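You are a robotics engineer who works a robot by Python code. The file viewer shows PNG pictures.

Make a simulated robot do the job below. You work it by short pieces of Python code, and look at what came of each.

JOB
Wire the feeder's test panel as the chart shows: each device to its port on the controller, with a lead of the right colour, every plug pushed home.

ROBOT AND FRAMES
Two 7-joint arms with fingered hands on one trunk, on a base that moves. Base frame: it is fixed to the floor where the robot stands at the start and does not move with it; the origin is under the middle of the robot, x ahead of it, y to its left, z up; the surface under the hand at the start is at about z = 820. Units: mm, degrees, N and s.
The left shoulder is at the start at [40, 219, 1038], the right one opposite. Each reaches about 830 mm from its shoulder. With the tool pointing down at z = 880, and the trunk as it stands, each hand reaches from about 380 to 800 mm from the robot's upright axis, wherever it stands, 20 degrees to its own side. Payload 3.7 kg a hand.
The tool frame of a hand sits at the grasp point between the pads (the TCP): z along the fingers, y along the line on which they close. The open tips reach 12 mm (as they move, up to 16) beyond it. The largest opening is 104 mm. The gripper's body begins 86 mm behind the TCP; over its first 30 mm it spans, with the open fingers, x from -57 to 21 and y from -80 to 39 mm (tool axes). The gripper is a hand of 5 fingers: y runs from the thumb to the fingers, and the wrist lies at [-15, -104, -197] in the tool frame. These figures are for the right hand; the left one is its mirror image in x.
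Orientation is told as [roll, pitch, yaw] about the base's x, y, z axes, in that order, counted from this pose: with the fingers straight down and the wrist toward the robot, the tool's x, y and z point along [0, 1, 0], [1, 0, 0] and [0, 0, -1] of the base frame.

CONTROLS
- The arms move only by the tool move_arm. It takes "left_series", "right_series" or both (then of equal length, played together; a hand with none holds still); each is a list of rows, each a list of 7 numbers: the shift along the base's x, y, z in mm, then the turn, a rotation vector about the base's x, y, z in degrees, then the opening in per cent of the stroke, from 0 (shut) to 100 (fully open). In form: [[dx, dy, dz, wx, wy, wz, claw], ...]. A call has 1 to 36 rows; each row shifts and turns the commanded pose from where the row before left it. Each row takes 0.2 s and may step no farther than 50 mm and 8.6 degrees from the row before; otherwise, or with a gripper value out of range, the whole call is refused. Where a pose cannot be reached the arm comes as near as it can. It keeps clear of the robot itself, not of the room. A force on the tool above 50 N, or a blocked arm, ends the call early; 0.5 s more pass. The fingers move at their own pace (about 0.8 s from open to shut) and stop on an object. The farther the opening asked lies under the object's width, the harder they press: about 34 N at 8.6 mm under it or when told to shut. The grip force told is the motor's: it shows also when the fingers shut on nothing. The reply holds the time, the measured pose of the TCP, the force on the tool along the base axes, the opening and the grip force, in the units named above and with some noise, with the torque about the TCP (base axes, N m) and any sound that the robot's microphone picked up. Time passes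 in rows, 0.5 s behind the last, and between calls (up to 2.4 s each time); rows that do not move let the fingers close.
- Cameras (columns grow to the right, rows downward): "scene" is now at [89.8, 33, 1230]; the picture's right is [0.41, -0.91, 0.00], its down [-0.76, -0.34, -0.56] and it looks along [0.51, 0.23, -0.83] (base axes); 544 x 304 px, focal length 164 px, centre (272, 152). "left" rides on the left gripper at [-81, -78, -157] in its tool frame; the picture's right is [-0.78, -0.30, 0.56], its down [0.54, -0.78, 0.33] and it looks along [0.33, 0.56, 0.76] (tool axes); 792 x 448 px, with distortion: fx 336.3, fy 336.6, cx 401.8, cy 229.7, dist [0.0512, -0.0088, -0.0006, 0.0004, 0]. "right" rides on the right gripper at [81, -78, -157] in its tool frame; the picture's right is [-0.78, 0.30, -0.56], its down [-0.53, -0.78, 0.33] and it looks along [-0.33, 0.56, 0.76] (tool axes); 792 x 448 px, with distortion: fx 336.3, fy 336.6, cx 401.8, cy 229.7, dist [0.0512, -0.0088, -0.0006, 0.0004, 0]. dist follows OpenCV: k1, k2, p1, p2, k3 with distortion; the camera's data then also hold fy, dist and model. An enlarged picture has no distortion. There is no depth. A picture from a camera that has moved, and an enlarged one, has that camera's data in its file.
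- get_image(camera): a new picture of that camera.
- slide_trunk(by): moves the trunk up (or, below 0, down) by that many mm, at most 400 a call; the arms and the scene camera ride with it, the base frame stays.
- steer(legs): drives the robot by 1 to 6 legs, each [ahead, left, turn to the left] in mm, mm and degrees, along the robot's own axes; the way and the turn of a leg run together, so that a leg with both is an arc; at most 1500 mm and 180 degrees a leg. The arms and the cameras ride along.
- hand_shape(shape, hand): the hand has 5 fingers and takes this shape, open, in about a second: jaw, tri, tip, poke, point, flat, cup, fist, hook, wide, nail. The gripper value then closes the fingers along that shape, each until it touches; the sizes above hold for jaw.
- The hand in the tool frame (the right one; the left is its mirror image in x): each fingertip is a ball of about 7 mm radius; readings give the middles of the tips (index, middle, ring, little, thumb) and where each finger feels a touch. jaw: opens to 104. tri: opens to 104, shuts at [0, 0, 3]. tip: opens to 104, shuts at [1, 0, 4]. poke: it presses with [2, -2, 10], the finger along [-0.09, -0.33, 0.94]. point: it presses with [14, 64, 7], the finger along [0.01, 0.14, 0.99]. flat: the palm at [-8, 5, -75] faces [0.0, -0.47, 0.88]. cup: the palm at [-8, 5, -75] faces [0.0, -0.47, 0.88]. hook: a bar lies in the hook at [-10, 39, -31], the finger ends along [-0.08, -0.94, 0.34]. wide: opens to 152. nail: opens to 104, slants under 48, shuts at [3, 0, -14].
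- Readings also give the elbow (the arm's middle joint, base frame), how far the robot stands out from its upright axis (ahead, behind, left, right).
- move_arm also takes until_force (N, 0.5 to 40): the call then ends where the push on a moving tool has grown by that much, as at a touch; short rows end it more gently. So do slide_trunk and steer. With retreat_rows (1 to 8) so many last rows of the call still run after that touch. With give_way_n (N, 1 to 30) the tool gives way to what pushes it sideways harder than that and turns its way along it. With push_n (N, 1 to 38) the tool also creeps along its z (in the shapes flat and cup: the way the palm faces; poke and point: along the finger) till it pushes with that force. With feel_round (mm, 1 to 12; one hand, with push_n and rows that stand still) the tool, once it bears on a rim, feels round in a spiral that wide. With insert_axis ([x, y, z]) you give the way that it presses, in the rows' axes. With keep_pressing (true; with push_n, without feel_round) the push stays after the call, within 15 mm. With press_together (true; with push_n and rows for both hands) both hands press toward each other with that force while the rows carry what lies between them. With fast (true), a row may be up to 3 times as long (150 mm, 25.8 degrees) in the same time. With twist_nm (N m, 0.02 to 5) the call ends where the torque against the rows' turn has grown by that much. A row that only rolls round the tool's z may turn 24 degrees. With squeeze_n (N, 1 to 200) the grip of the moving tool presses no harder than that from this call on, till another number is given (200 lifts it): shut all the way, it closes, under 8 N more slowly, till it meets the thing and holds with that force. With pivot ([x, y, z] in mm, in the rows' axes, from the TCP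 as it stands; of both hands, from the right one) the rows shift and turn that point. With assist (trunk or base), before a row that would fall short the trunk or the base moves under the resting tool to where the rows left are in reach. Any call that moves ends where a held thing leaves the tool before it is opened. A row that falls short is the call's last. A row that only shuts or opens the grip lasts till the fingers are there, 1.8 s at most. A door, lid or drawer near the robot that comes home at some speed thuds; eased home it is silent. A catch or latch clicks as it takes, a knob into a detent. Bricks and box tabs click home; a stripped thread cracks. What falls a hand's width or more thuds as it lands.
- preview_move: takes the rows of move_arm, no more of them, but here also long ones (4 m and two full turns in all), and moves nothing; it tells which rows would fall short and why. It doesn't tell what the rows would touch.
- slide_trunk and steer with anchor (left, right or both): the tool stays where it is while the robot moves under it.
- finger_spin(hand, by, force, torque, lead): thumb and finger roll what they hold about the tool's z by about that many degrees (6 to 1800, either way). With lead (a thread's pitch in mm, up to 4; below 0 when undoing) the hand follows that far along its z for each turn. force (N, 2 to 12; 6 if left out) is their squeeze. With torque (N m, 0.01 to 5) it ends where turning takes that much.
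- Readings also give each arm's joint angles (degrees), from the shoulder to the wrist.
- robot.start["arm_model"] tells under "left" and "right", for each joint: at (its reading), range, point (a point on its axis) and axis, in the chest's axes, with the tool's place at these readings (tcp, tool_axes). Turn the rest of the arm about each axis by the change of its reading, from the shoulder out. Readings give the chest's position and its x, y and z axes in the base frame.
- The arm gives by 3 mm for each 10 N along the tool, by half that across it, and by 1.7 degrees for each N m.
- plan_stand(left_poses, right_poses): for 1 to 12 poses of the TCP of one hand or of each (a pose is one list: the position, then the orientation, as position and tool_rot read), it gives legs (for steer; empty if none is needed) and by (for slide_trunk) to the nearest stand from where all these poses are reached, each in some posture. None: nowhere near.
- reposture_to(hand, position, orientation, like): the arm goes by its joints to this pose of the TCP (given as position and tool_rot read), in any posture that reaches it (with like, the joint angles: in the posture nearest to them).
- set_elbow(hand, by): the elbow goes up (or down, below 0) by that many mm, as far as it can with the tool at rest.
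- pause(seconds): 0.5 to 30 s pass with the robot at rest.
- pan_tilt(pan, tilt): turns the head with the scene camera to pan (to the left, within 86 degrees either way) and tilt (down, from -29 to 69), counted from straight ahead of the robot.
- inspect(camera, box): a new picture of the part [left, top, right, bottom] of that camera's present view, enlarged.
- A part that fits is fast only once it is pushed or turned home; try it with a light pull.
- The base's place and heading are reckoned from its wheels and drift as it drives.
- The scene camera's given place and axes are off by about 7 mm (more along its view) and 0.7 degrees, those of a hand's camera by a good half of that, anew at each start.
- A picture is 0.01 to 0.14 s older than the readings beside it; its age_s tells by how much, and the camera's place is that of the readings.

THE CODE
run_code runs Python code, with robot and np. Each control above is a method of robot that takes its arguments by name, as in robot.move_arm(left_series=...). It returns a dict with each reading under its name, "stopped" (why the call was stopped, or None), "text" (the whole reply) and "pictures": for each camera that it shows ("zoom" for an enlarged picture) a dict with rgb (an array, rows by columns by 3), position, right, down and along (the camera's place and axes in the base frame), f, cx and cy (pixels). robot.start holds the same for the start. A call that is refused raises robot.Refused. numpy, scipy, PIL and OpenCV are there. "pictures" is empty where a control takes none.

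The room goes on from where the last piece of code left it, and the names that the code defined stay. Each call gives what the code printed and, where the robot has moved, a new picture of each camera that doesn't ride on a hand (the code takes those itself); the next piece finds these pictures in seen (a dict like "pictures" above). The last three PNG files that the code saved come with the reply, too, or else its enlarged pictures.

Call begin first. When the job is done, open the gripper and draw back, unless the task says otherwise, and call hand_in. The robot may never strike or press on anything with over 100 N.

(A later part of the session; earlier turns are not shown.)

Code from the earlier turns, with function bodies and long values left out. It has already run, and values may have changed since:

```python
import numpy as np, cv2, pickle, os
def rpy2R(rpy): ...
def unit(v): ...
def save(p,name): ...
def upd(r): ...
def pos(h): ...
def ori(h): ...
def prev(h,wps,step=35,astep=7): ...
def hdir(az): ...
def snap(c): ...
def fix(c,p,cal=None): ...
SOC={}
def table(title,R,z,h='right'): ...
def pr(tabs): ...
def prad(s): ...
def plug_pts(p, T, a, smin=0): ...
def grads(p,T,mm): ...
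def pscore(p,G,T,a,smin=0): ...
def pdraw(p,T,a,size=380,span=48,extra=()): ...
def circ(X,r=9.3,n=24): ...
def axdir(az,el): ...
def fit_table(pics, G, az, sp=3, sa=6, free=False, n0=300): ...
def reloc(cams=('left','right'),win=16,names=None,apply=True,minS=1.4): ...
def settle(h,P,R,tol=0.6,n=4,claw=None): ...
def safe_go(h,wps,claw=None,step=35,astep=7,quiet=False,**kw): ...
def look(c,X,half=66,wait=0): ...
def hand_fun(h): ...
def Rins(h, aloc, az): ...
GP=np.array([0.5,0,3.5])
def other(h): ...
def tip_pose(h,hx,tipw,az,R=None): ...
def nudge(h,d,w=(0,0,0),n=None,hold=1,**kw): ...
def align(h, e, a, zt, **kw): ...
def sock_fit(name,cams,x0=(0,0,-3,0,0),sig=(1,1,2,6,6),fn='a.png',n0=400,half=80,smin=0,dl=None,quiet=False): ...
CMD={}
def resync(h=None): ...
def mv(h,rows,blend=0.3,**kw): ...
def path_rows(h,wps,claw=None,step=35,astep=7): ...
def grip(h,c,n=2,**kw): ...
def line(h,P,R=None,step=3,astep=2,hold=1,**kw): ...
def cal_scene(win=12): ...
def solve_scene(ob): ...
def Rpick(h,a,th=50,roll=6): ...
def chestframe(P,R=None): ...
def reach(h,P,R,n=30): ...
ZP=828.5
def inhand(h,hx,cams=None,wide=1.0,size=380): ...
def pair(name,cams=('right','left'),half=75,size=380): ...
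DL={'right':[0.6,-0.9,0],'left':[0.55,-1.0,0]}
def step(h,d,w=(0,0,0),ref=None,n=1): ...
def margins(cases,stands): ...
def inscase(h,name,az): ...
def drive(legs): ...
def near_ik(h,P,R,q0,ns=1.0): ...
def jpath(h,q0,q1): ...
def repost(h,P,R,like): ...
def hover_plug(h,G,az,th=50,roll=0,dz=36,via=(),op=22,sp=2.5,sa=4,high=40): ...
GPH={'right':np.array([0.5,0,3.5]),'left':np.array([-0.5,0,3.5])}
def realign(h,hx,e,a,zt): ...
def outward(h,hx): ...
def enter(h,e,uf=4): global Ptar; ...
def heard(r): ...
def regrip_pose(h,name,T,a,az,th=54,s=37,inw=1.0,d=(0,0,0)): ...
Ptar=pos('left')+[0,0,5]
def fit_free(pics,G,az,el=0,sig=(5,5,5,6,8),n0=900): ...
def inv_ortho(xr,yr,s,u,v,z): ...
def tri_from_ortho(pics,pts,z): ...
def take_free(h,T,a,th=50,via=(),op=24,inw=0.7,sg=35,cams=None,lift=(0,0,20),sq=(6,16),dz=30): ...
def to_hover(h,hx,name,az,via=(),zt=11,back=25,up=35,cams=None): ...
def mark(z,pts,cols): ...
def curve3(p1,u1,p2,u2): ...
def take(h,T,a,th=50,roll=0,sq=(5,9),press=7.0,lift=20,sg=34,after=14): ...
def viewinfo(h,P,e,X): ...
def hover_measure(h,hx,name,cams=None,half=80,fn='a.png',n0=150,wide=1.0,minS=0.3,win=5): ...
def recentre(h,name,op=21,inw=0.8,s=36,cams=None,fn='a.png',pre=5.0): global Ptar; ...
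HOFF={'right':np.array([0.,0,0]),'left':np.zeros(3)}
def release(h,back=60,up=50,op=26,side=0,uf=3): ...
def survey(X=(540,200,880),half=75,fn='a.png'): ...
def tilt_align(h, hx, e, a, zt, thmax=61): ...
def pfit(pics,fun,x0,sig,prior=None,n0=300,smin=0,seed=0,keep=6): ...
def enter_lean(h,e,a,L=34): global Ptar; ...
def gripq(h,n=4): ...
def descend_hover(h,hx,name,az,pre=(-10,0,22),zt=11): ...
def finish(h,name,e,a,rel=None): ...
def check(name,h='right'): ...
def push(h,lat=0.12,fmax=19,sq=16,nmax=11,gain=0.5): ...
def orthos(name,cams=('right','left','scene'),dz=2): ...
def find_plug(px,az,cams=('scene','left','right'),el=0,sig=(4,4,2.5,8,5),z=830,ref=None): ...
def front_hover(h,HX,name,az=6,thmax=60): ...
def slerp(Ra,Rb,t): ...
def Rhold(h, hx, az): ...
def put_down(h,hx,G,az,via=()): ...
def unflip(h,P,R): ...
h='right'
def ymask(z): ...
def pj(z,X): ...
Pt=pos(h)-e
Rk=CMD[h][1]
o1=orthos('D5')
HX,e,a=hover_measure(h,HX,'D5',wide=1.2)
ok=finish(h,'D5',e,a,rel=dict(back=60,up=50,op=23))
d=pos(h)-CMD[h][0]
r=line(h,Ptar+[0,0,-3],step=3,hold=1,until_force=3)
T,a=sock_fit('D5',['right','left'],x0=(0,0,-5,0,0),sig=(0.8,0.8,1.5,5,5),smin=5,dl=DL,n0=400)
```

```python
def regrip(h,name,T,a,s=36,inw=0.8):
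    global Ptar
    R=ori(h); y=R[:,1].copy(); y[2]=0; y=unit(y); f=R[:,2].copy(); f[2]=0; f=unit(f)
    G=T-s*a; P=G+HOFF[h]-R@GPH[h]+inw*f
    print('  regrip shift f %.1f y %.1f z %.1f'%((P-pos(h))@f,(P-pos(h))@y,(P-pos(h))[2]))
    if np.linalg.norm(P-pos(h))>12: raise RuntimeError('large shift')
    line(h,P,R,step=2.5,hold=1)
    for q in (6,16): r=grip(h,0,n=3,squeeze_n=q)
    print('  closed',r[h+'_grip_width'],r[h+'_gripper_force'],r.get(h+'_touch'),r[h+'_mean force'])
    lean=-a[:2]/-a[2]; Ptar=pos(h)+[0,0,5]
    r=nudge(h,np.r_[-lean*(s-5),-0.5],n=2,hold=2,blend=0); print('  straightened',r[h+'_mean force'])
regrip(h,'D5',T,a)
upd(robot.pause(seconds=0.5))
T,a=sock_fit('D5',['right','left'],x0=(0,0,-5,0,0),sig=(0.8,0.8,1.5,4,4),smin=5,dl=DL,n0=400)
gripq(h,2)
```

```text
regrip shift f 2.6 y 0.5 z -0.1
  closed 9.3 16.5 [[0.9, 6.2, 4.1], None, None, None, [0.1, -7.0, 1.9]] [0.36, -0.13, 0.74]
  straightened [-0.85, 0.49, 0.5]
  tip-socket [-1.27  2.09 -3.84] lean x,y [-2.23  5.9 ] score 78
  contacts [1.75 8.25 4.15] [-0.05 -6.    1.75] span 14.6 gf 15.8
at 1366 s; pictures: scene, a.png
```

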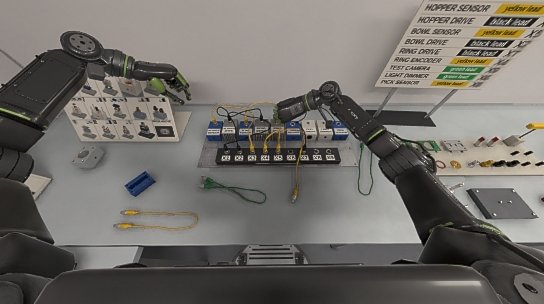

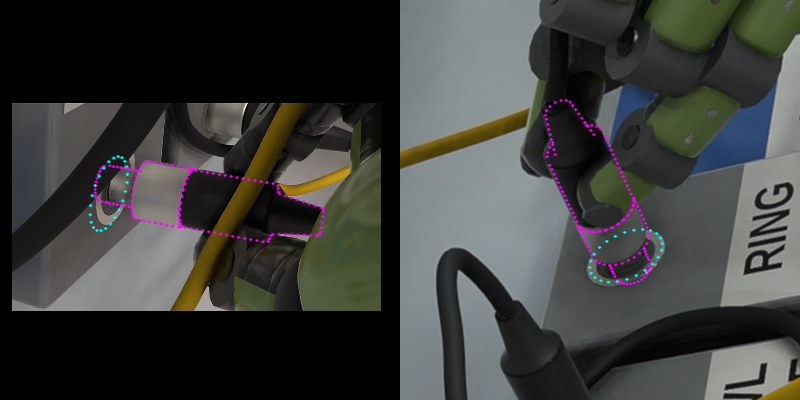

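```python
Pm=CMD[h][0].copy()
for k in range(3):
    r=nudge(h,[0.6,-2.0,0],n=1,hold=3,blend=0)
    print(pos(h)-Pm,r[h+'_mean force'],r.get(h+'_touch')[0],r.get(h+'_touch')[4])
    T,a=sock_fit('D5',['right','left'],x0=(-1,1.5,-4,-1,3),sig=(1,1,1.5,4,4),smin=5,dl=DL,n0=300)
    if abs(r[h+'_mean force'][1])>3: break
```

```text
[ 0.16 -1.38 -0.41] [-1.35, 1.46, 1.31] [1.1, 8.2, 4.7] [0.8, -5.7, 1.9]
  tip-socket [-0.11  0.67 -4.41] lean x,y [-0.95  2.54] score 88
[ 0.16 -3.98 -0.01] [-0.9, 2.0, 1.09] [1.8, 8.1, 3.9] [1.3, -5.8, 2.0]
  tip-socket [-0.39  1.61 -3.68] lean x,y [-0.88 -1.97] score 92
[ 2.16 -4.78  0.19] [-0.97, 2.43, 0.61] [0.8, 8.6, 4.4] [1.9, -5.3, 2.1]
  tip-socket [-0.86  2.38 -5.36] lean x,y [ 0.49 -5.24] score 76
at 1368 s; pictures: scene, a.png
```

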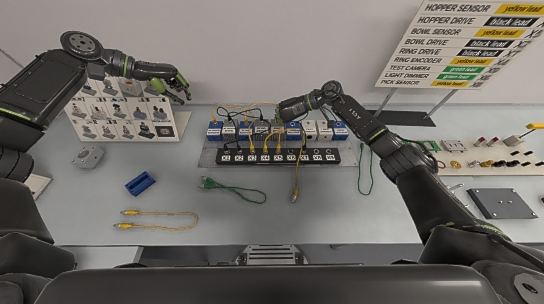

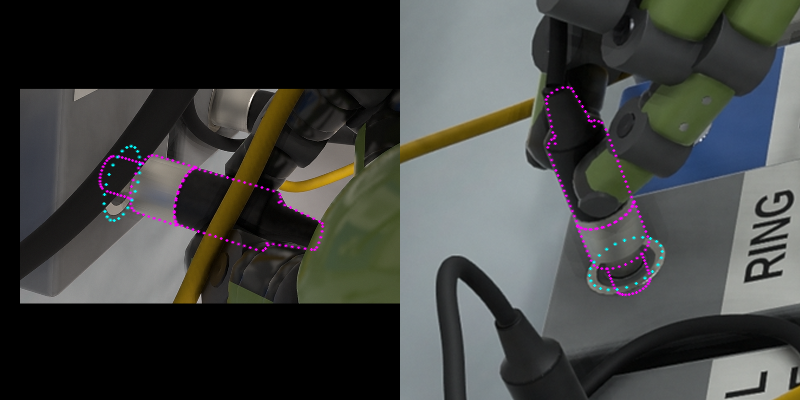

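```python
r=nudge(h,Pm+[1.0,-2.6,0]-CMD[h][0],n=2,hold=3,blend=0); print(pos(h)-Pm,r[h+'_mean force'])
T,a=sock_fit('D5',['right','left'],x0=(-0.5,1.5,-4,-1,0),sig=(1,1,1.5,4,4),smin=5,dl=DL,n0=300)
lean=-a[:2]/-a[2]
r=nudge(h,np.r_[-0.7*lean*31,0],n=1,hold=1,blend=0)
Ptar=pos(h)+[0,0,4.5]
ok=push(h,lat=0.1,gain=0.0,sq=18,nmax=8); print(ok)
if ok: release(h,back=60,up=50,op=23)
check('D5')
```

```text
[ 0.96 -4.48  0.09] [-0.53, 0.73, 2.86]
  tip-socket [-0.86  1.49 -5.4 ] lean x,y [ 0.81 -1.48] score 76
  push -5.8:4.9(1.3,0.3) -5.8:6.5(2.0,0.4) -7.0:8.1(2.6,-0.1) -7.2:10.3(2.4,0.6) -9.6:12.2(2.5,-0.2) -12.2:9.7(3.1,0.0) ['heard: snap'] | w 9.2 
True
  seat force [-1.38, 1.26, 10.01] unloaded [0.93, -0.96, 2.74] 
  clear [0.3, 0.7, 1.0]
at 1383 s; pictures: scene, a.png, b.png
```

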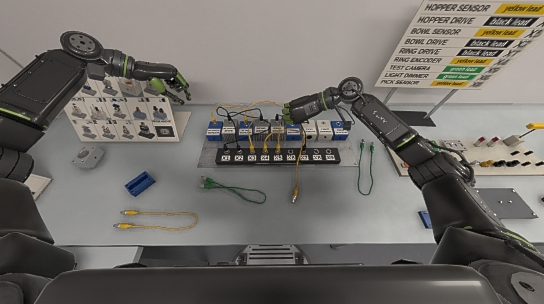

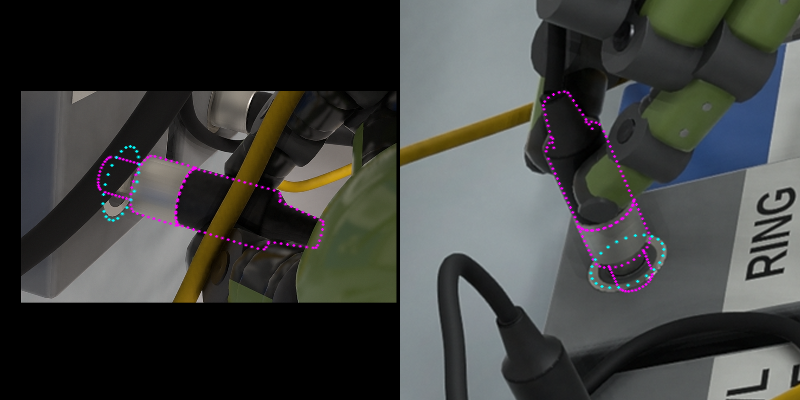

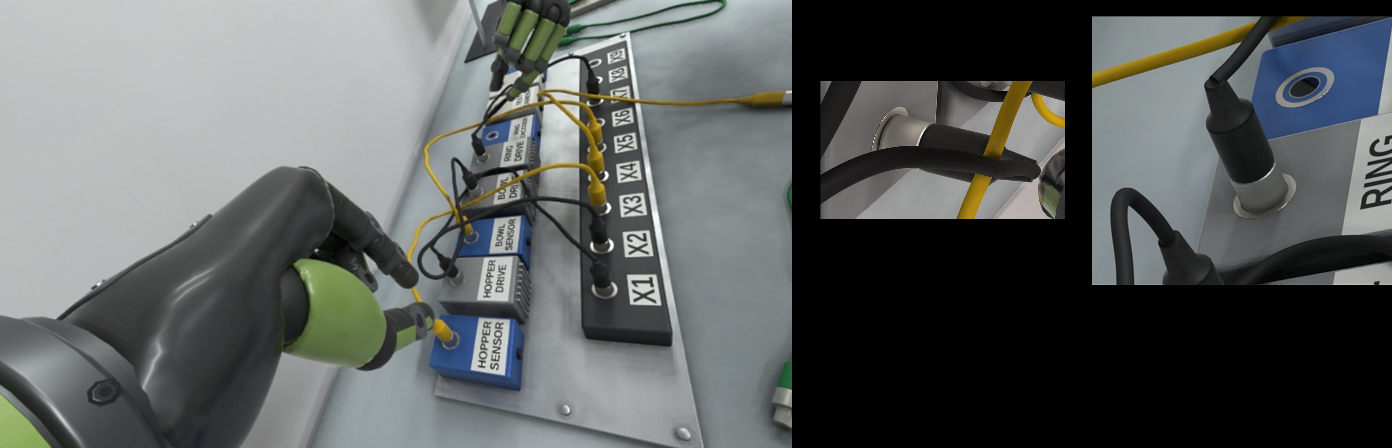

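```python
def cat(ims,H=448): return np.concatenate([cv2.resize(i,(int(i.shape[1]*H/i.shape[0]),H)) for i in ims],1)
zl=look('left',pos(h)+[10,-10,-10],110); zs=look('scene',pos(h)+[10,-20,-10],45); pr_=fix('right',snap('right'))
save(cat([zl['rgb'],pr_['rgb']]),'a.png'); save(cv2.resize(zs['rgb'],None,fx=1.5,fy=1.5,interpolation=cv2.INTER_CUBIC),'b.png')
print(pos(h))
```

```text
[591.1 118.6 953.3]
at 1383 s; pictures: a.png, b.png
```

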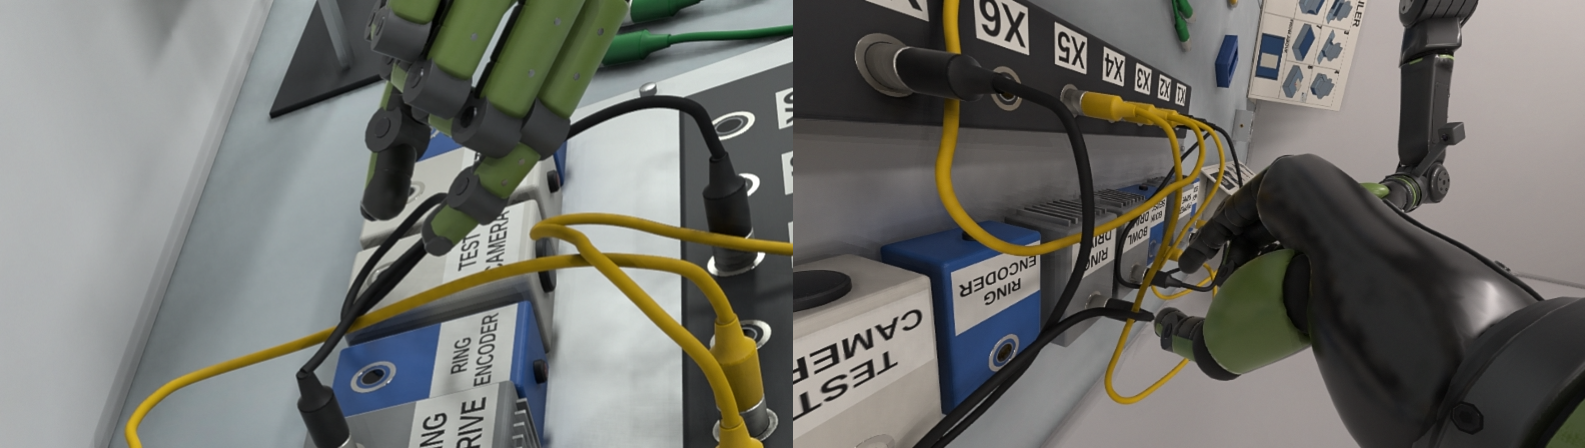

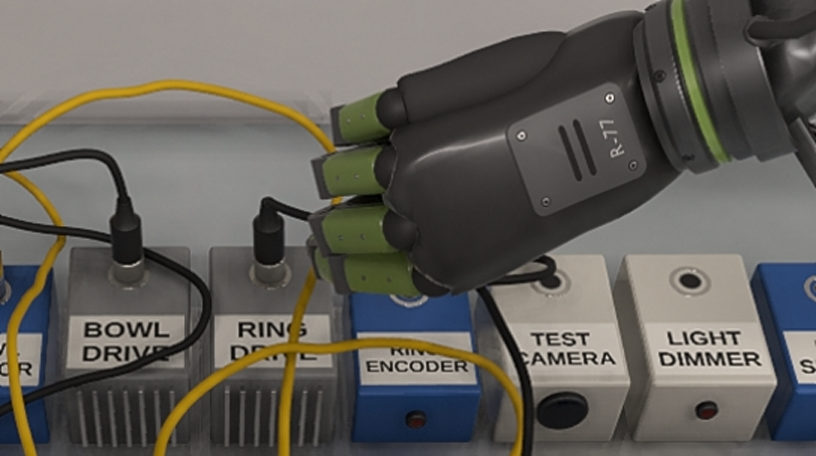

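```python
r=line(h,CMD[h][0]+[-40,-25,120],step=8,hold=0,until_force=3); print(r['stopped'],pos(h))
safe_go(h,[(np.array([470,0,1090.]),ori(h))],step=25,quiet=True)
pl,pr_,zs=survey((590,70,890),60)
save(np.concatenate([np.concatenate(orthos('D6'),1),np.concatenate(orthos('D7'),1)],0),'c.png')
```

```text
None [ 549.3   91.8 1075.5]
at 1391 s; pictures: scene, a.png, b.png, c.png
```

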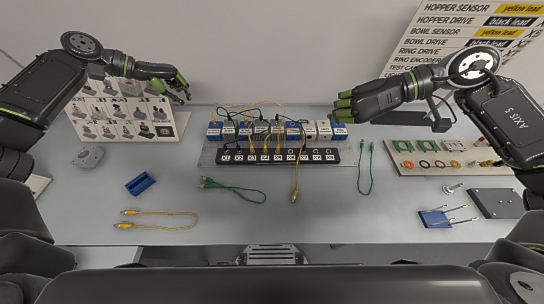

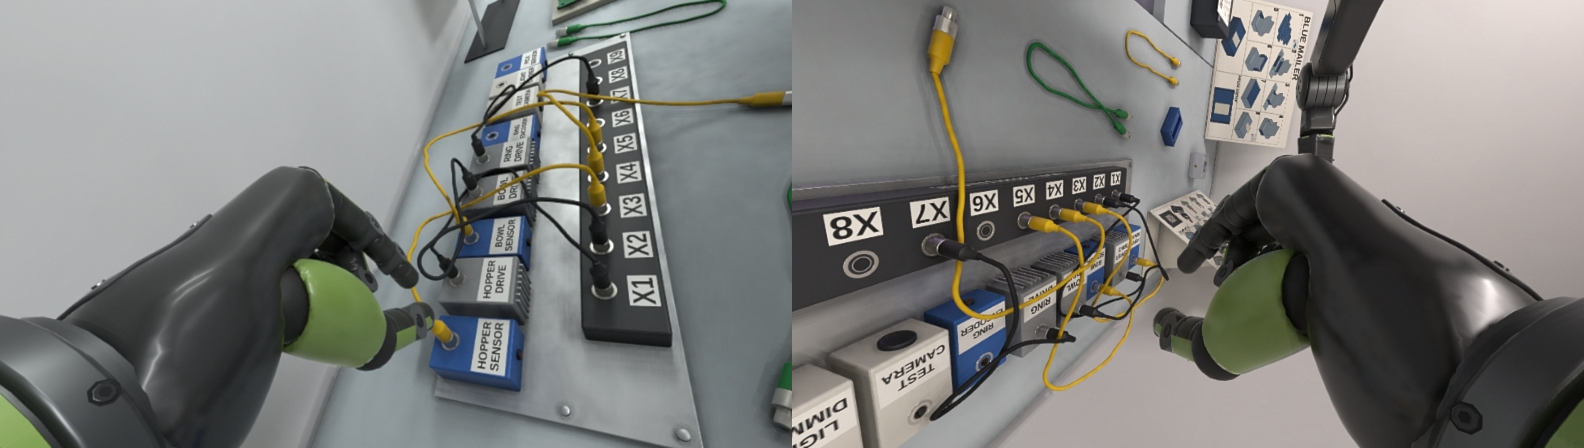

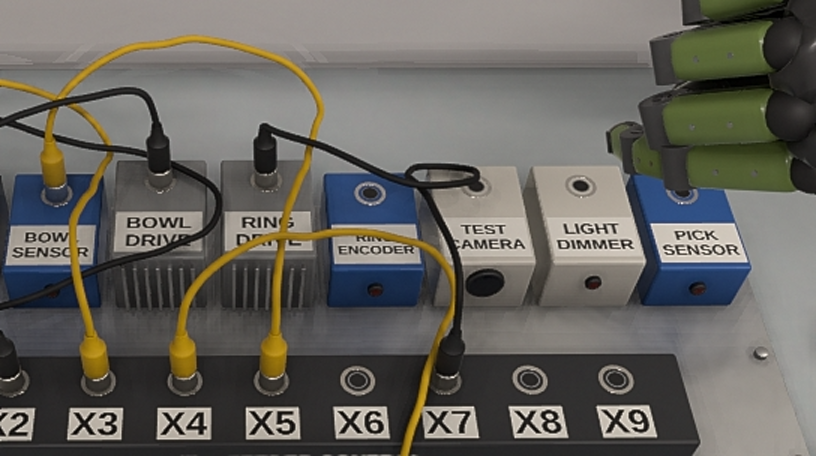

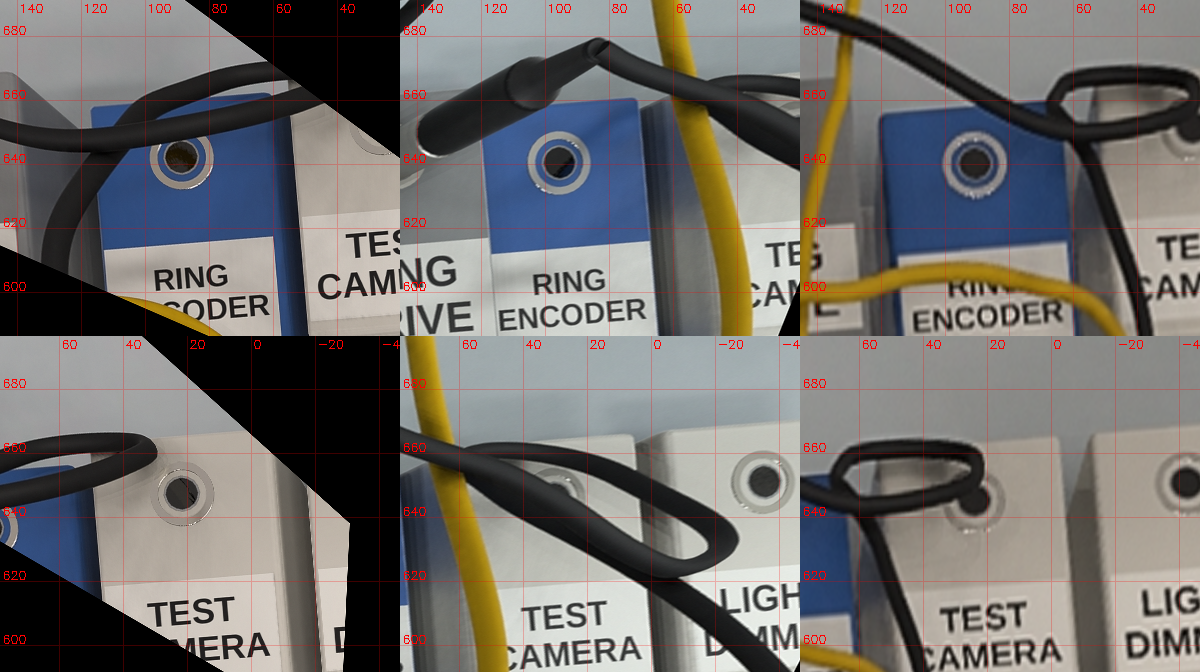

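```python
zr=look('right',[610,70,890],120)
save(cat([zr['rgb'],cv2.resize(zs['rgb'],None,fx=1.5,fy=1.5)],456),'a.png')
us=np.array([(264,128),(290,134),(320,143),(350,156),(380,172),(410,184),(445,185),(470,180),(477,172),(460,167),(430,167),(410,170),(408,178),(420,190),(440,220),(453,260),(458,300),(455,335)])/1.5
ur=np.array([(1075,339),(1060,338),(1040,339),(1020,345),(1005,356),(990,370),(970,386),(950,402),(935,417),(945,414),(962,400),(980,386),(995,367),(1007,345),(1013,315),(1012,290),(1003,267),(978,256)])-[792,0]
print(curve3(zs,us[:9],pr_,ur[:9]).round(0))
print(curve3(zs,us[9:],pr_,ur[8:]).round(0))
```

```text
[[637. 160. 920.   0.]
 [626. 144. 926.   0.]
 [615. 126. 930.   0.]
 [607. 108. 930.   0.]
 [669.  83. 857.   0.]
 [596.  73. 922.   1.]
 [582.  56. 937.   1.]
 [584.  42. 939.   0.]
 [629.  29. 901.   0.]]
[[618.  42. 915.   0.]
 [632.  57. 900.   0.]
 [635.  69. 894.   0.]
 [621.  71. 900.   0.]
 [599.  66. 913.   0.]
 [563.  57. 927.   0.]
 [532.  52. 930.   0.]
 [512.  49. 921.   0.]
 [507.  47. 899.   1.]]
at 1391 s; pictures: a.png
```

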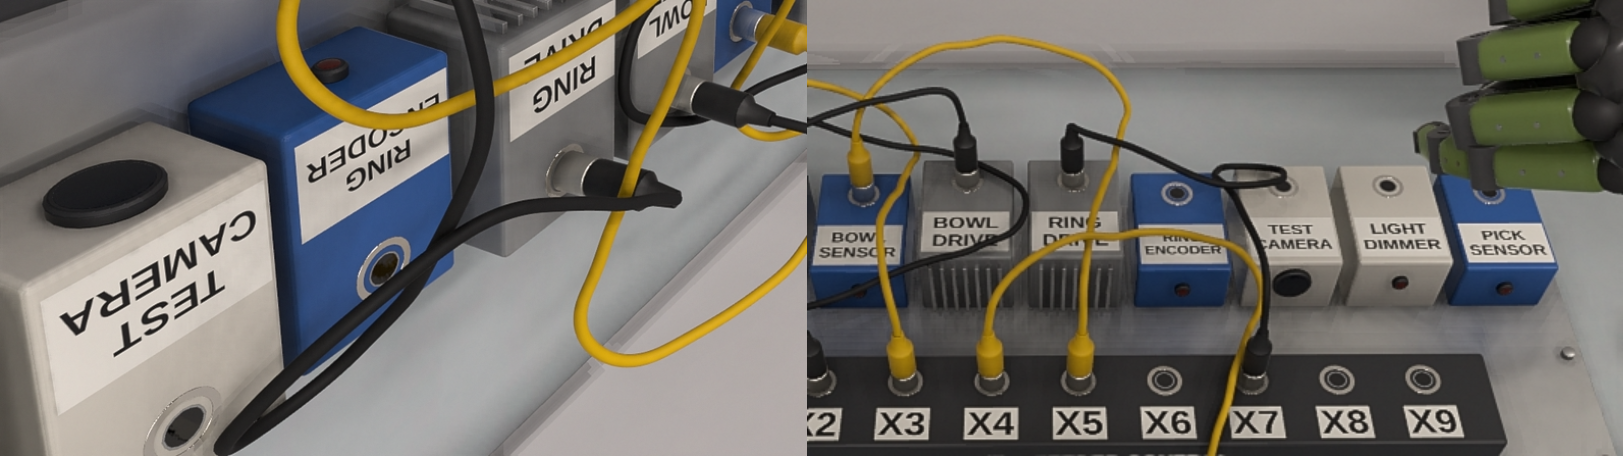

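```python
Rp=Rpick(h,hdir(162),50,0); G=np.array([345,76,ZP]); Pg=G-Rp@GP
pv=prev(h,[(np.array([390,30,1030.]),slerp(ori(h),Rp,0.6)),(Pg+[0,0,100],Rp),(Pg,Rp)],25,7); print(pv['text'][:600])
```

```text
every row is in reach
right fingertips at the last pose, as now bent (base frame): [[350.0, 92.0, 829.0], [381.0, 59.0, 862.0], [397.0, 50.0, 858.0], [409.0, 45.0, 855.0], [339.0, 56.0, 829.0]]
at 1391 s; pictures: scene
```

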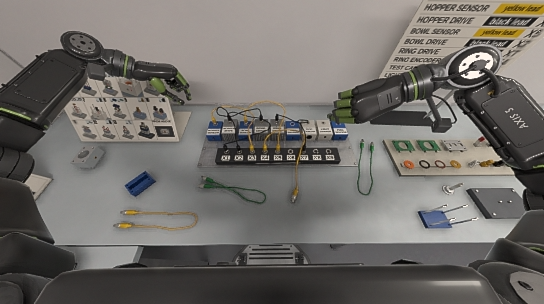

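```python
T,a,x,ims=find_plug([295,195],162,cams=('scene','right'),ref=[345,76,829]); print(x,T,a)
G=T-34*a; az=np.degrees(np.arctan2(a[1],a[0]))%360; print(G,az)
Rp=Rpick(h,hdir(az),50,0)
T,a,im=hover_plug('right',G[:2],az,sp=3.5,high=60,via=[(np.array([390,30,1030.]),slerp(ori(h),Rp,0.6))])
save(cat([im]+ims,380),'a.png')
```

```text
plug [343.49  75.14 827.58 164.4   -0.65] score 128 tip [310.74  84.28 827.19]
[343.49  75.14 827.58 164.4   -0.65] [310.74  84.28 827.19] [-0.96  0.27 -0.01]
[343.49  75.14 827.58] 164.40488452807614
plug [342.28  73.95 164.78] score 65 q [47.5, 53.0, -68.4, 106.9, -67.4, 62.4, 159.7] elbow [262.9, -307.4, 1050.7]
at 1396 s; pictures: scene, a.png
```

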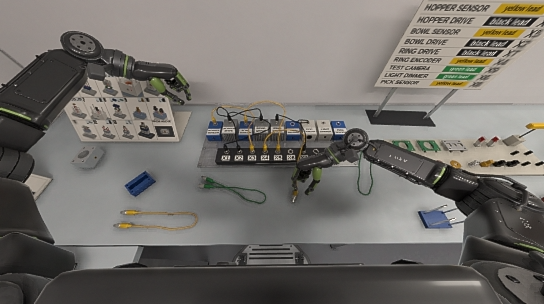

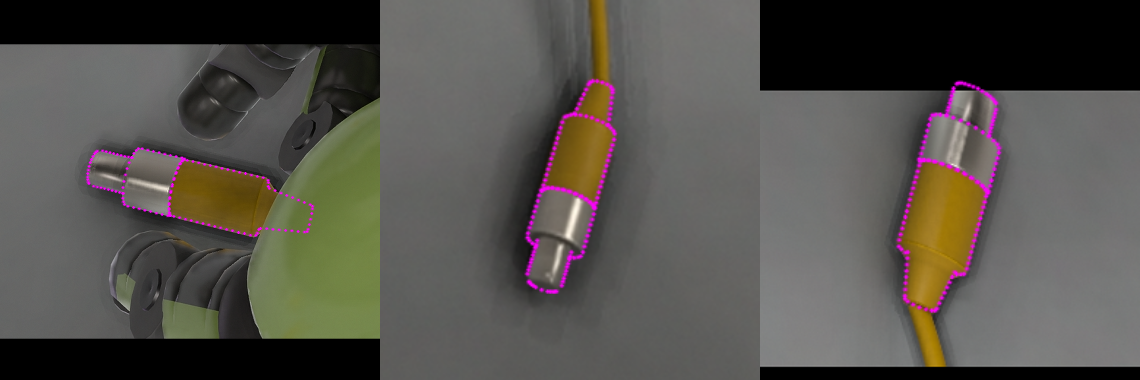

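```python
ok=take('right',T,a,after=20)
print(ok)
if ok:
    gripq('right',3)
    HX,ims=inhand('right',[0,0.3,5,50,0],cams=['right'])
    pl=snap('left')
    save(cat([ims[0],pl['rgb']],380),'a.png')
```

```text
touch at [346.9  71.8 833.9] rel [ 1.11 -1.19  3.04] True rot err [-0.05 -0.19 -0.18]
pressed [-0.09 -0.59  0.64] F 7.8 [[-4.9, 17.9, 11.0], None, None, None, [-5.3, -22.0, 12.2]]
closed 5 3.3 4.9 [[-1.6, 6.3, 6.9], None, None, None, [-0.9, -11.4, 6.7]] [0.62, 0.23, 8.13]
closed 9 2.1 8.5 [[-0.7, 6.9, 7.4], None, None, None, [0.5, -10.1, 5.3]] [0.55, -0.46, 7.75]
lifted 1.0 4.3 [1.4, 9.9, 5.1] [0.2, -14.8, 4.4] 
False
at 1406 s; pictures: scene
```

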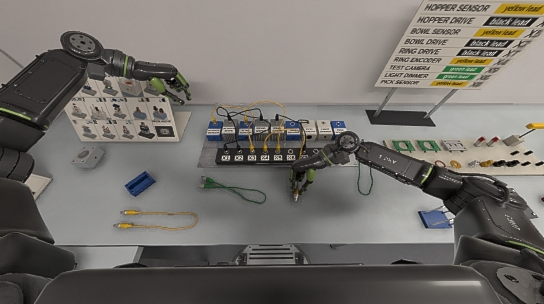

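```python
r=upd(robot.pause(seconds=0.5)); print(r['text'])
HX,ims=inhand('right',[0,0.3,5,50,0],cams=['right'])
save(cat([ims[0],snap('right')['rgb'],look('scene',pos(h),40)['rgb']],380),'a.png')
```

```text
time: 1406.3
left_position: [552.1, 458.3, 1039.2]
left_tool_rot: [-10.2, -15.1, -55.2]
left_wrist_force: [0.4, -0.1, 0.0]
left_mean force: [-0.03, -0.57, 0.11]
left_torque: [0.0, 0.01, 0.03]
left_grip_width: 7.4
left_gripper_force: 0.1
left_shape: tip
left_fingertips: [[-1.7, 11.9, 4.0], [9.3, -4.1, -46.8], [24.9, -6.7, -54.8], [35.0, -8.5, -61.8], [0.4, -13.7, 3.3]]
left_joint angles: [78.0, 56.3, -66.7, 70.3, 124.8, -72.3, -49.6]
left_elbow: [216.0, 624.4, 1149.9]
right_position: [347.4, 73.2, 849.0]
right_tool_rot: [39.9, -0.1, 74.6]
right_wrist_force: [0.0, -0.5, 0.5]
right_mean force: [0.24, 0.08, -0.09]
right_torque: [0.0, -0.02, 0.0]
right_grip_width: 1.0
right_gripper_force: 3.6
right_shape: tip
right_fingertips: [[1.4, 9.9, 5.1], [-7.9, -3.0, -55.9], [-24.6, -4.5, -63.7], [-36.5, -6.7, -68.1], [0.2, -14.8, 4.4]]
right_touch: [[0.8, 4.6, 4.9], -, -, -, [-0.1, -8.1, 5.3]]
right_joint angles: [46.7, 49.6, -69.5, 103.4, -68.8, 61.5, 158.1]
right_elbow: [268.2, -295.4, 1037.8]
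trunk travel left (down, up): [-420.0, 52.0]
robot x, y, heading: [22.5, 134.6, 4.8]
stands out: [618.0, 330.0, 543.0, 522.0]
chest position: [32.4, 135.4, 1182.3]
chest axes: [[0.9963, 0.0861, -0.0023], [-0.0861, 0.9963, -0.0006], [0.0022, 0.0008, 1.0]]
head pan, tilt: [-0.1, 54.9]
in hand [-1.69 -0.16 11.75 54.41 -2.48] score 24 outward 7.2 held at 35.9 w 1.0 gf 4.1
at 1407 s; pictures: scene, a.png
```

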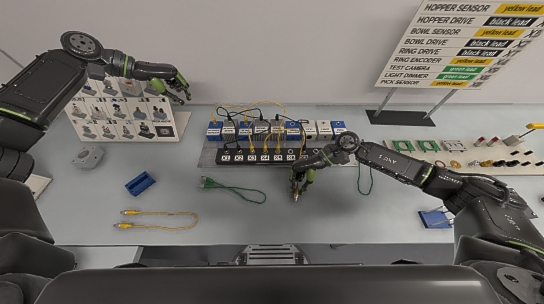

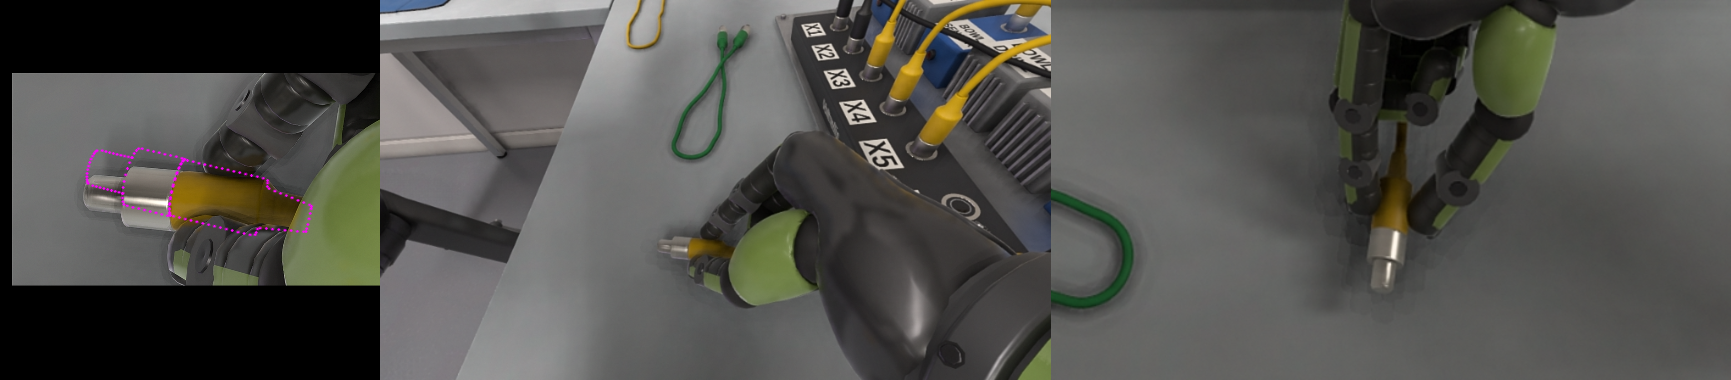

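```python
r=line(h,CMD[h][0]+[0,0,-18],step=3,hold=0,until_force=2); print(pos(h),r['stopped'])
r=grip(h,30); print(r[h+'_grip_width'],r[h+'_fingertips'][0],r[h+'_fingertips'][4])
line(h,CMD[h][0]+[0,0,30],step=5,hold=0)
r=grip(h,22); print(r[h+'_grip_width'],r[h+'_fingertips'][0],r[h+'_fingertips'][4])
T,a,im=hover_plug('right',[342.3,74],164.8,sp=4,sa=6,high=0)
r=upd(robot.pause(seconds=0.5)); print(r[h+'_grip_width'],r[h+'_fingertips'][0],r[h+'_fingertips'][4])
save(im,'a.png')
```

```text
[345.9  73.1 833.1] stopped in row 6 (right hand): the force on the tool changed by as much as was asked; the commanded pose now lies on the row's line, as far along as the tool got
31.6 [-0.2, 22.8, 4.2] [0.1, -23.5, 3.2]
20.5 [-0.1, 18.2, 4.3] [-0.3, -18.4, 2.4]
plug [343.11  74.7  182.66] score 54 q [47.6, 52.7, -68.4, 106.2, -66.9, 63.2, 158.4] elbow [263.3, -305.1, 1049.3]
20.7 [-0.1, 18.2, 4.3] [-0.3, -18.4, 2.4]
at 1414 s; pictures: scene, a.png
```

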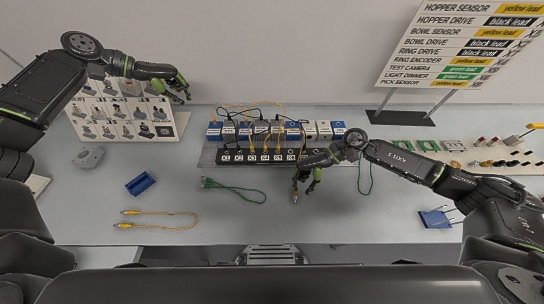

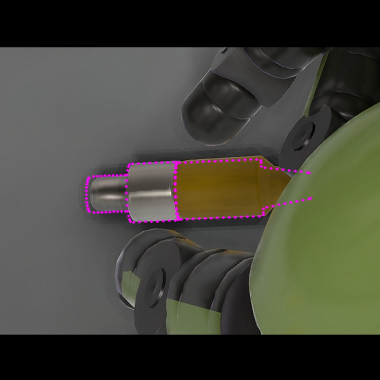

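```python
G=T-34*a
T,a,im=hover_plug('right',G[:2],181,sp=2,sa=3,high=0)
ok=take('right',T,a,after=20)
print(ok)
gripq('right',3)
HX,ims=inhand('right',[0,0.3,5,50,0],cams=['right'])
save(cat([im,ims[0]],380),'a.png')
```

```text
plug [342.64  74.3  182.61] score 50 q [52.4, 43.9, -70.2, 96.9, -64.7, 77.3, 148.7] elbow [302.1, -270.1, 1040.3]
touch at [346.6  74.7 832.6] rel [0.33 0.24 1.74] True rot err [-0.2  -0.01  0.19]
pressed [ 0.03  0.94 -0.66] F 6.3 [[-3.2, 12.1, 10.0], None, None, None, [-2.7, -16.3, 10.1]]
closed 5 14.9 4.6 [[-0.9, 8.3, 6.1], None, None, None, [-1.2, -13.0, 6.5]] [0.86, -0.15, 6.41]
closed 9 12.1 8.5 [[0.9, 6.8, 4.8], None, None, None, [0.7, -11.0, 6.4]] [0.48, -0.13, 6.75]
lifted 10.3 3.6 [1.4, 11.4, 2.8] [0.2, -13.9, 2.5] 
firm 9.3 9.0 [[0.5, 5.7, 4.5], None, None, None, [0.6, -7.9, 2.4]]
True
  contacts [-0.23  6.37  3.5 ] [-0.07 -8.17  3.37] span 14.5 gf 9.0
in hand [-0.81  0.18  5.24 46.   -2.39] score 53 outward 2.2 held at 34.3 w 9.3 gf 9.4
at 1428 s; pictures: scene, a.png
```

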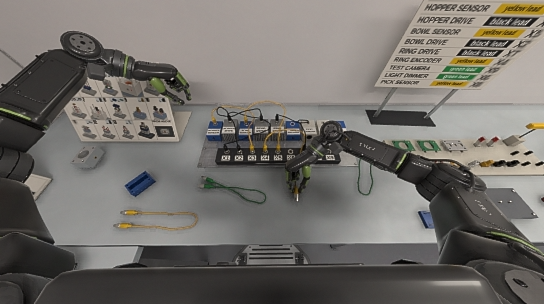

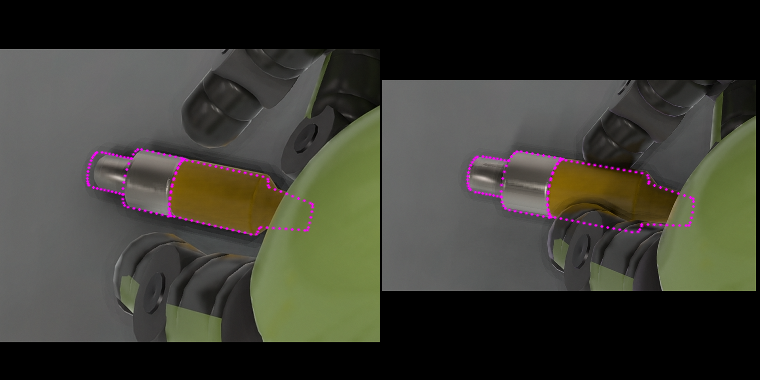

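```python
Tl,al=hand_fun(h)[1](HX); Ri=Rins(h,al,42)
Rs=ori(h); Ps=pos(h)
safe_go(h,[(Ps+[5,5,80],Rs),(np.array([380,120,1030.]),slerp(Rs,Ri,0.35)),(np.array([440,160,1150.]),slerp(Rs,Ri,0.8)),(np.array([540,190,1180.]),Ri)],step=18,astep=6)
HX,ims=inhand(h,HX,cams=['right'],wide=2)
pl,pr_,zs=survey((580,130,930),75)
```

```text
right t 1434.4 P [541.2, 192.8, 1181.3] rpy [-46.1, -2.6, 129.8] F [-0.1, 0.0, -0.2] T [-0.04, -0.01, -0.02] w 9.3 gf 8.7 q [81.6, 26.8, -49.8, 91.3, -77.6, 71.2, 102.5] 
   > right_touch: [[-0.4, 5.9, 3.7], -, -, -, [0.1, -8.1, 4.0]]
   > right joints allow a turn about the tool's z of: [80.0, -360.0]
   elbow [385.0, -185.9, 1153.7]
in hand [-3.3   0.22 10.17 48.54 -5.66] score 44 outward 7.4 held at 35.6 w 8.4 gf 9.4
at 1436 s; pictures: scene, a.png, b.png
```

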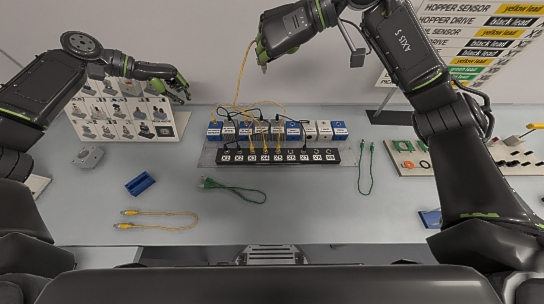

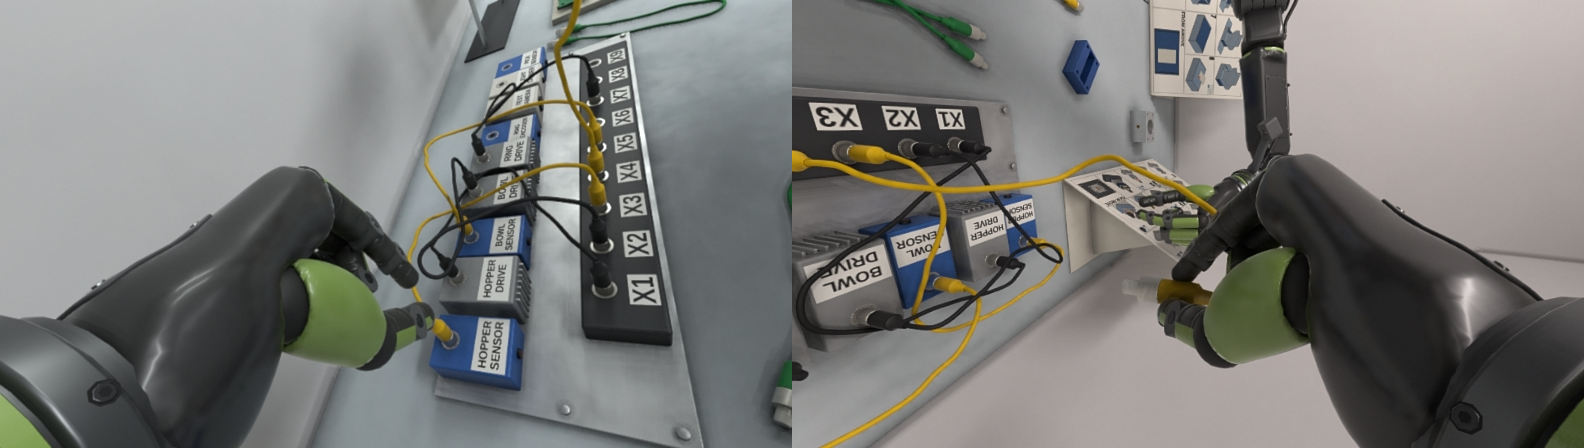

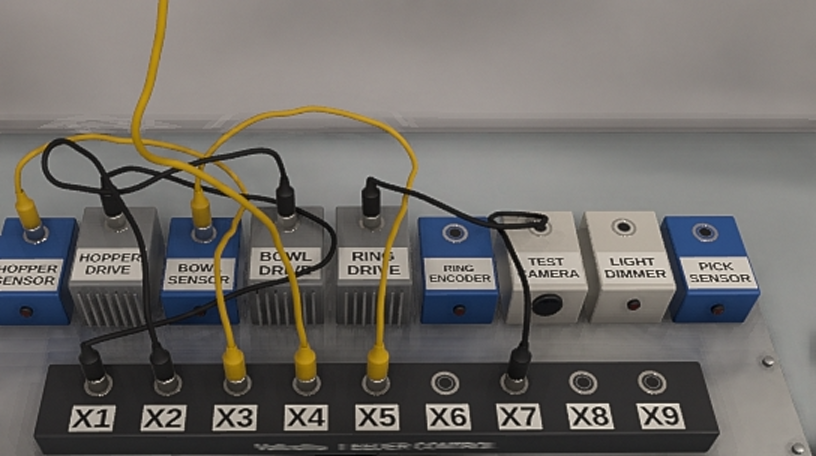

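```python
HX=np.array([-0.81,0.18,5.24,46.,-2.39])
P,R=tip_pose(h,HX,SOC['D6']+[0,0,11],42)
safe_go(h,[(P+[-25,55,190],R),(P+[-8,10,95],R)],step=16,astep=6)
safe_go('left',[(np.array([555,430,1060.]),rpy2R([-10,-15,-55]))],step=30,quiet=True)
HX,ims=inhand(h,HX,cams=['right','left'],wide=2)
pl,pr_,zs=survey((610,100,920),60)
save(np.concatenate(ims,1),'c.png')
```

```text
right t 1439.5 P [629.5, 97.6, 1008.2] rpy [-46.2, -2.9, 129.7] F [0.1, -0.2, -0.3] T [-0.02, -0.02, -0.03] w 8.4 gf 9.7 q [63.9, 32.6, -48.6, 74.3, -73.1, 70.7, 68.0] 
   > right_touch: [[0.1, 6.0, 3.4], -, -, -, [-1.5, -7.5, 4.7]]
   > right joints allow a turn about the tool's z of: [60.0, -200.0]
   elbow [352.6, -215.5, 1076.6]
in hand [-3.79 -0.77  5.52 47.84 -4.25] score 88 outward 4.1 held at 32.3 w 8.4 gf 8.8
at 1442 s; pictures: scene, a.png, b.png, c.png
```

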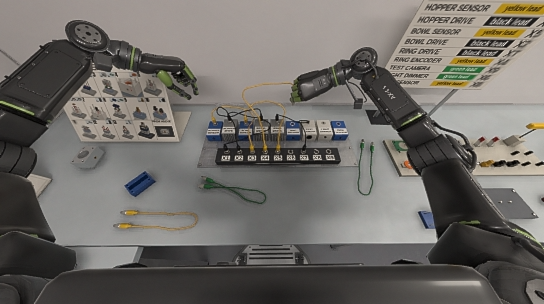

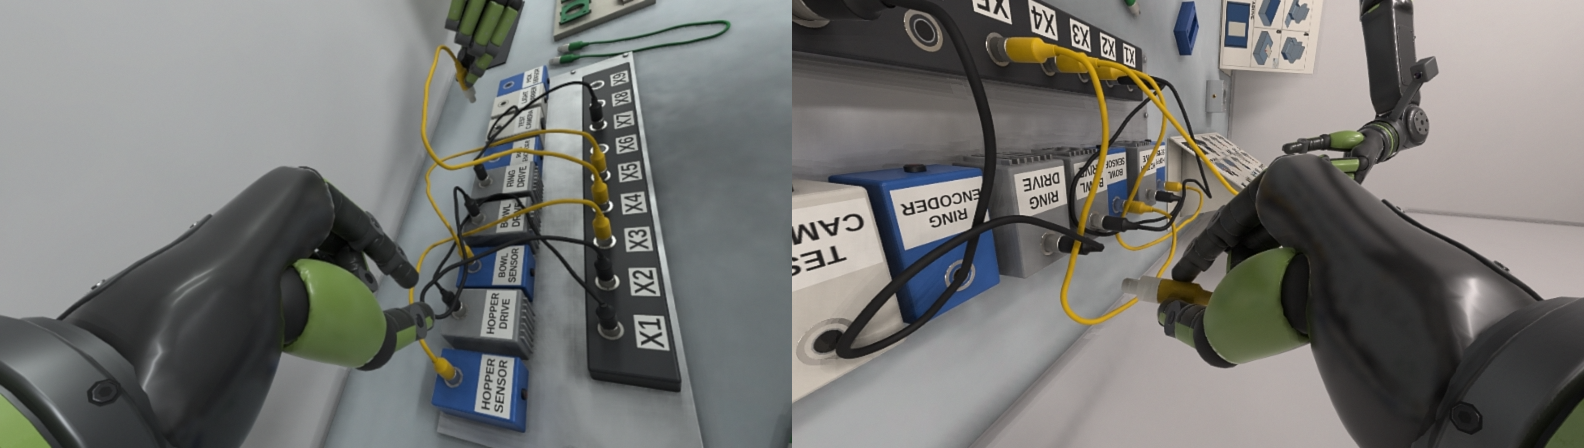

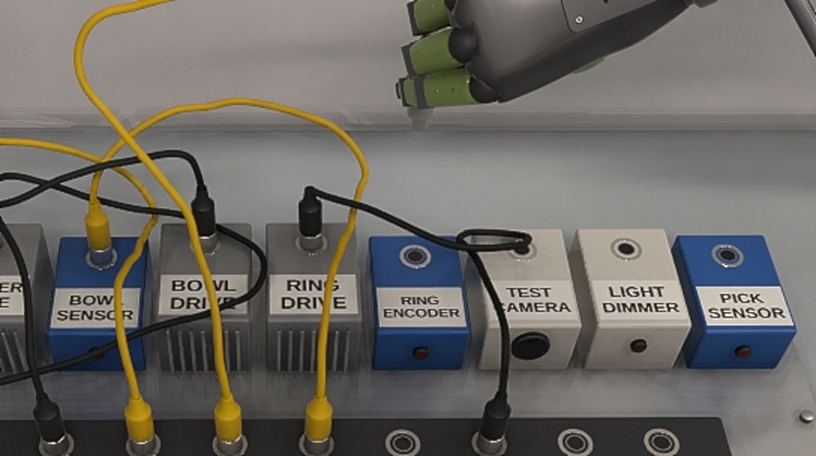

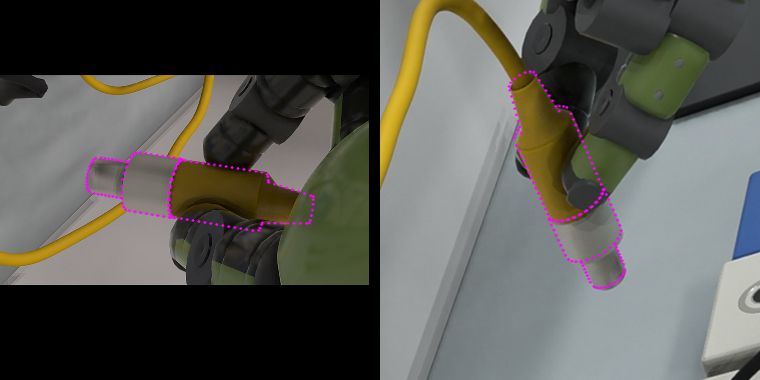

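```python
HX,e,a=descend_hover(h,HX,'D6',42,pre=(4,0,20))
save(np.concatenate(orthos('D6'),1),'b.png')
```

```text
F [-0.1, -0.7, -0.5]
  ring right 3.71 [2.95 2.17]  ring left 4.75 [0.39 0.58]
  hx [-4.07  0.91  8.07 47.86 -3.82] score 80 tip-socket [-1.31 -0.39  9.61] axis [-0.01 -0.   -1.  ]
  outward 6.3 held at 33.7 w 8.4 gf 8.9 q [53.4, 30.8, -46.4, 68.0, -73.6, 66.4, 55.4]
at 1448 s; pictures: scene, a.png, b.png
```

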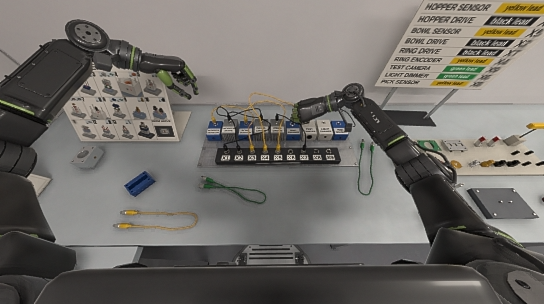

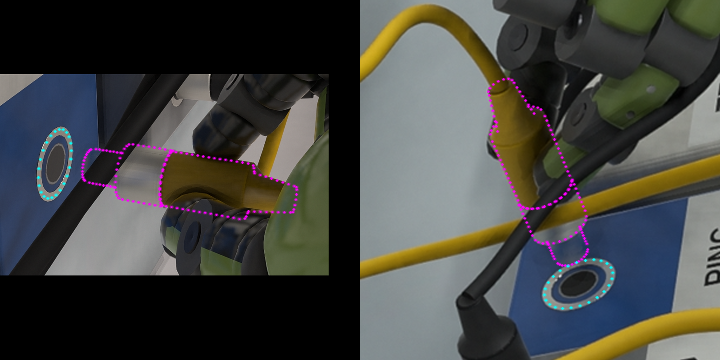

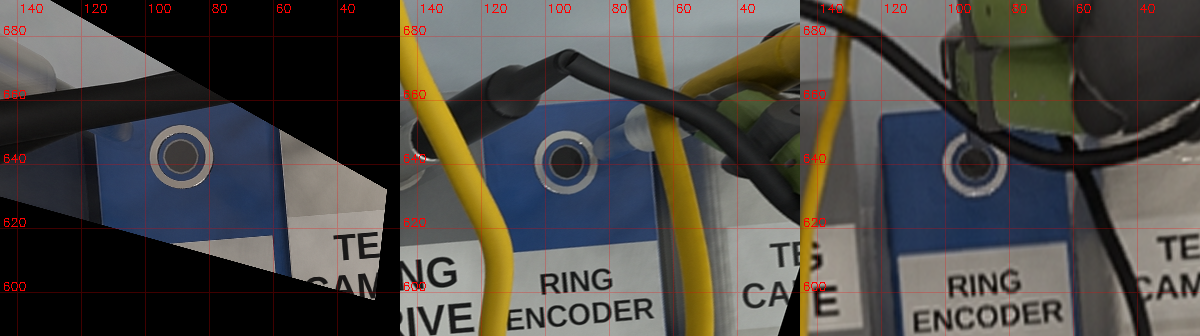

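```python
def finish2(h,name,e,a,rel=None,gain=0.15):
    global Ptar
    if np.hypot(a[0],a[1])>0.09: enter_lean(h,e,a)
    else:
        grip(h,0,n=1,squeeze_n=11); d=enter(h,e)
        if d>-2.2: print('NOT ENTERED?'); sock_fit(name,[h,other(h)],x0=(0,0,-1,0,0),sig=(1.5,1.5,2,4,4),dl=DL); return False
    recentre(h,name)
    upd(robot.pause(seconds=0.5))
    T,a=sock_fit(name,[h,other(h)],x0=(0,0,-5,0,0),sig=(0.8,0.8,1.5,4,4),smin=5,dl=DL,n0=300)
    lean=-a[:2]/-a[2]
    if np.linalg.norm(lean)>0.035: nudge(h,np.r_[-0.9*lean*31,0],n=1,hold=1,blend=0)
    Ptar=pos(h)+[0,0,4.5]
    ok=push(h,lat=0.1,gain=gain,sq=18,nmax=8,fmax=16.5)
    if ok and rel is not None: release(h,**rel)
    return ok
ok=finish2(h,'D6',e,a,rel=dict(back=60,up=50,op=23)); print(ok)
check('D6')
```

```text
above [ 0.89 -0.59  1.61] 6.1
  entered [-1.11  0.31 -4.69] stopped True [-0.8, 0.6, 0.9] 4.6 6.7
  pre-push 4.5 N at -6.7
  tip-socket [-0.2  -0.09 -5.17] lean x,y [5.1  2.51] score 64
  regrip shift f 6.7 y -0.9 z 3.6
  closed 10.5 7.0 [[1.9, 8.1, 2.7], None, None, None, [1.0, -6.1, 2.5]] [-0.11, 0.42, 0.21]
  tip-socket [-0.74  1.87 -1.21] lean x,y [-2.42  1.79] score 52
  push -3.8:3.3(1.1,0.9) -4.7:4.6(1.0,0.1) -5.2:7.0(1.2,0.4) -7.0:9.1(1.8,0.3) -7.6:10.5(1.1,0.7) -9.4:11.7(1.8,0.7) -12.3:9.6(2.3,0.5) ['heard: snap'] | w 9.2 
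  seat force [-0.55, 1.45, 11.67] unloaded [-2.92, 0.98, 1.05] 
  clear [0.5, 0.0, -0.2]  
True
at 1479 s; pictures: scene, a.png, b.png
```

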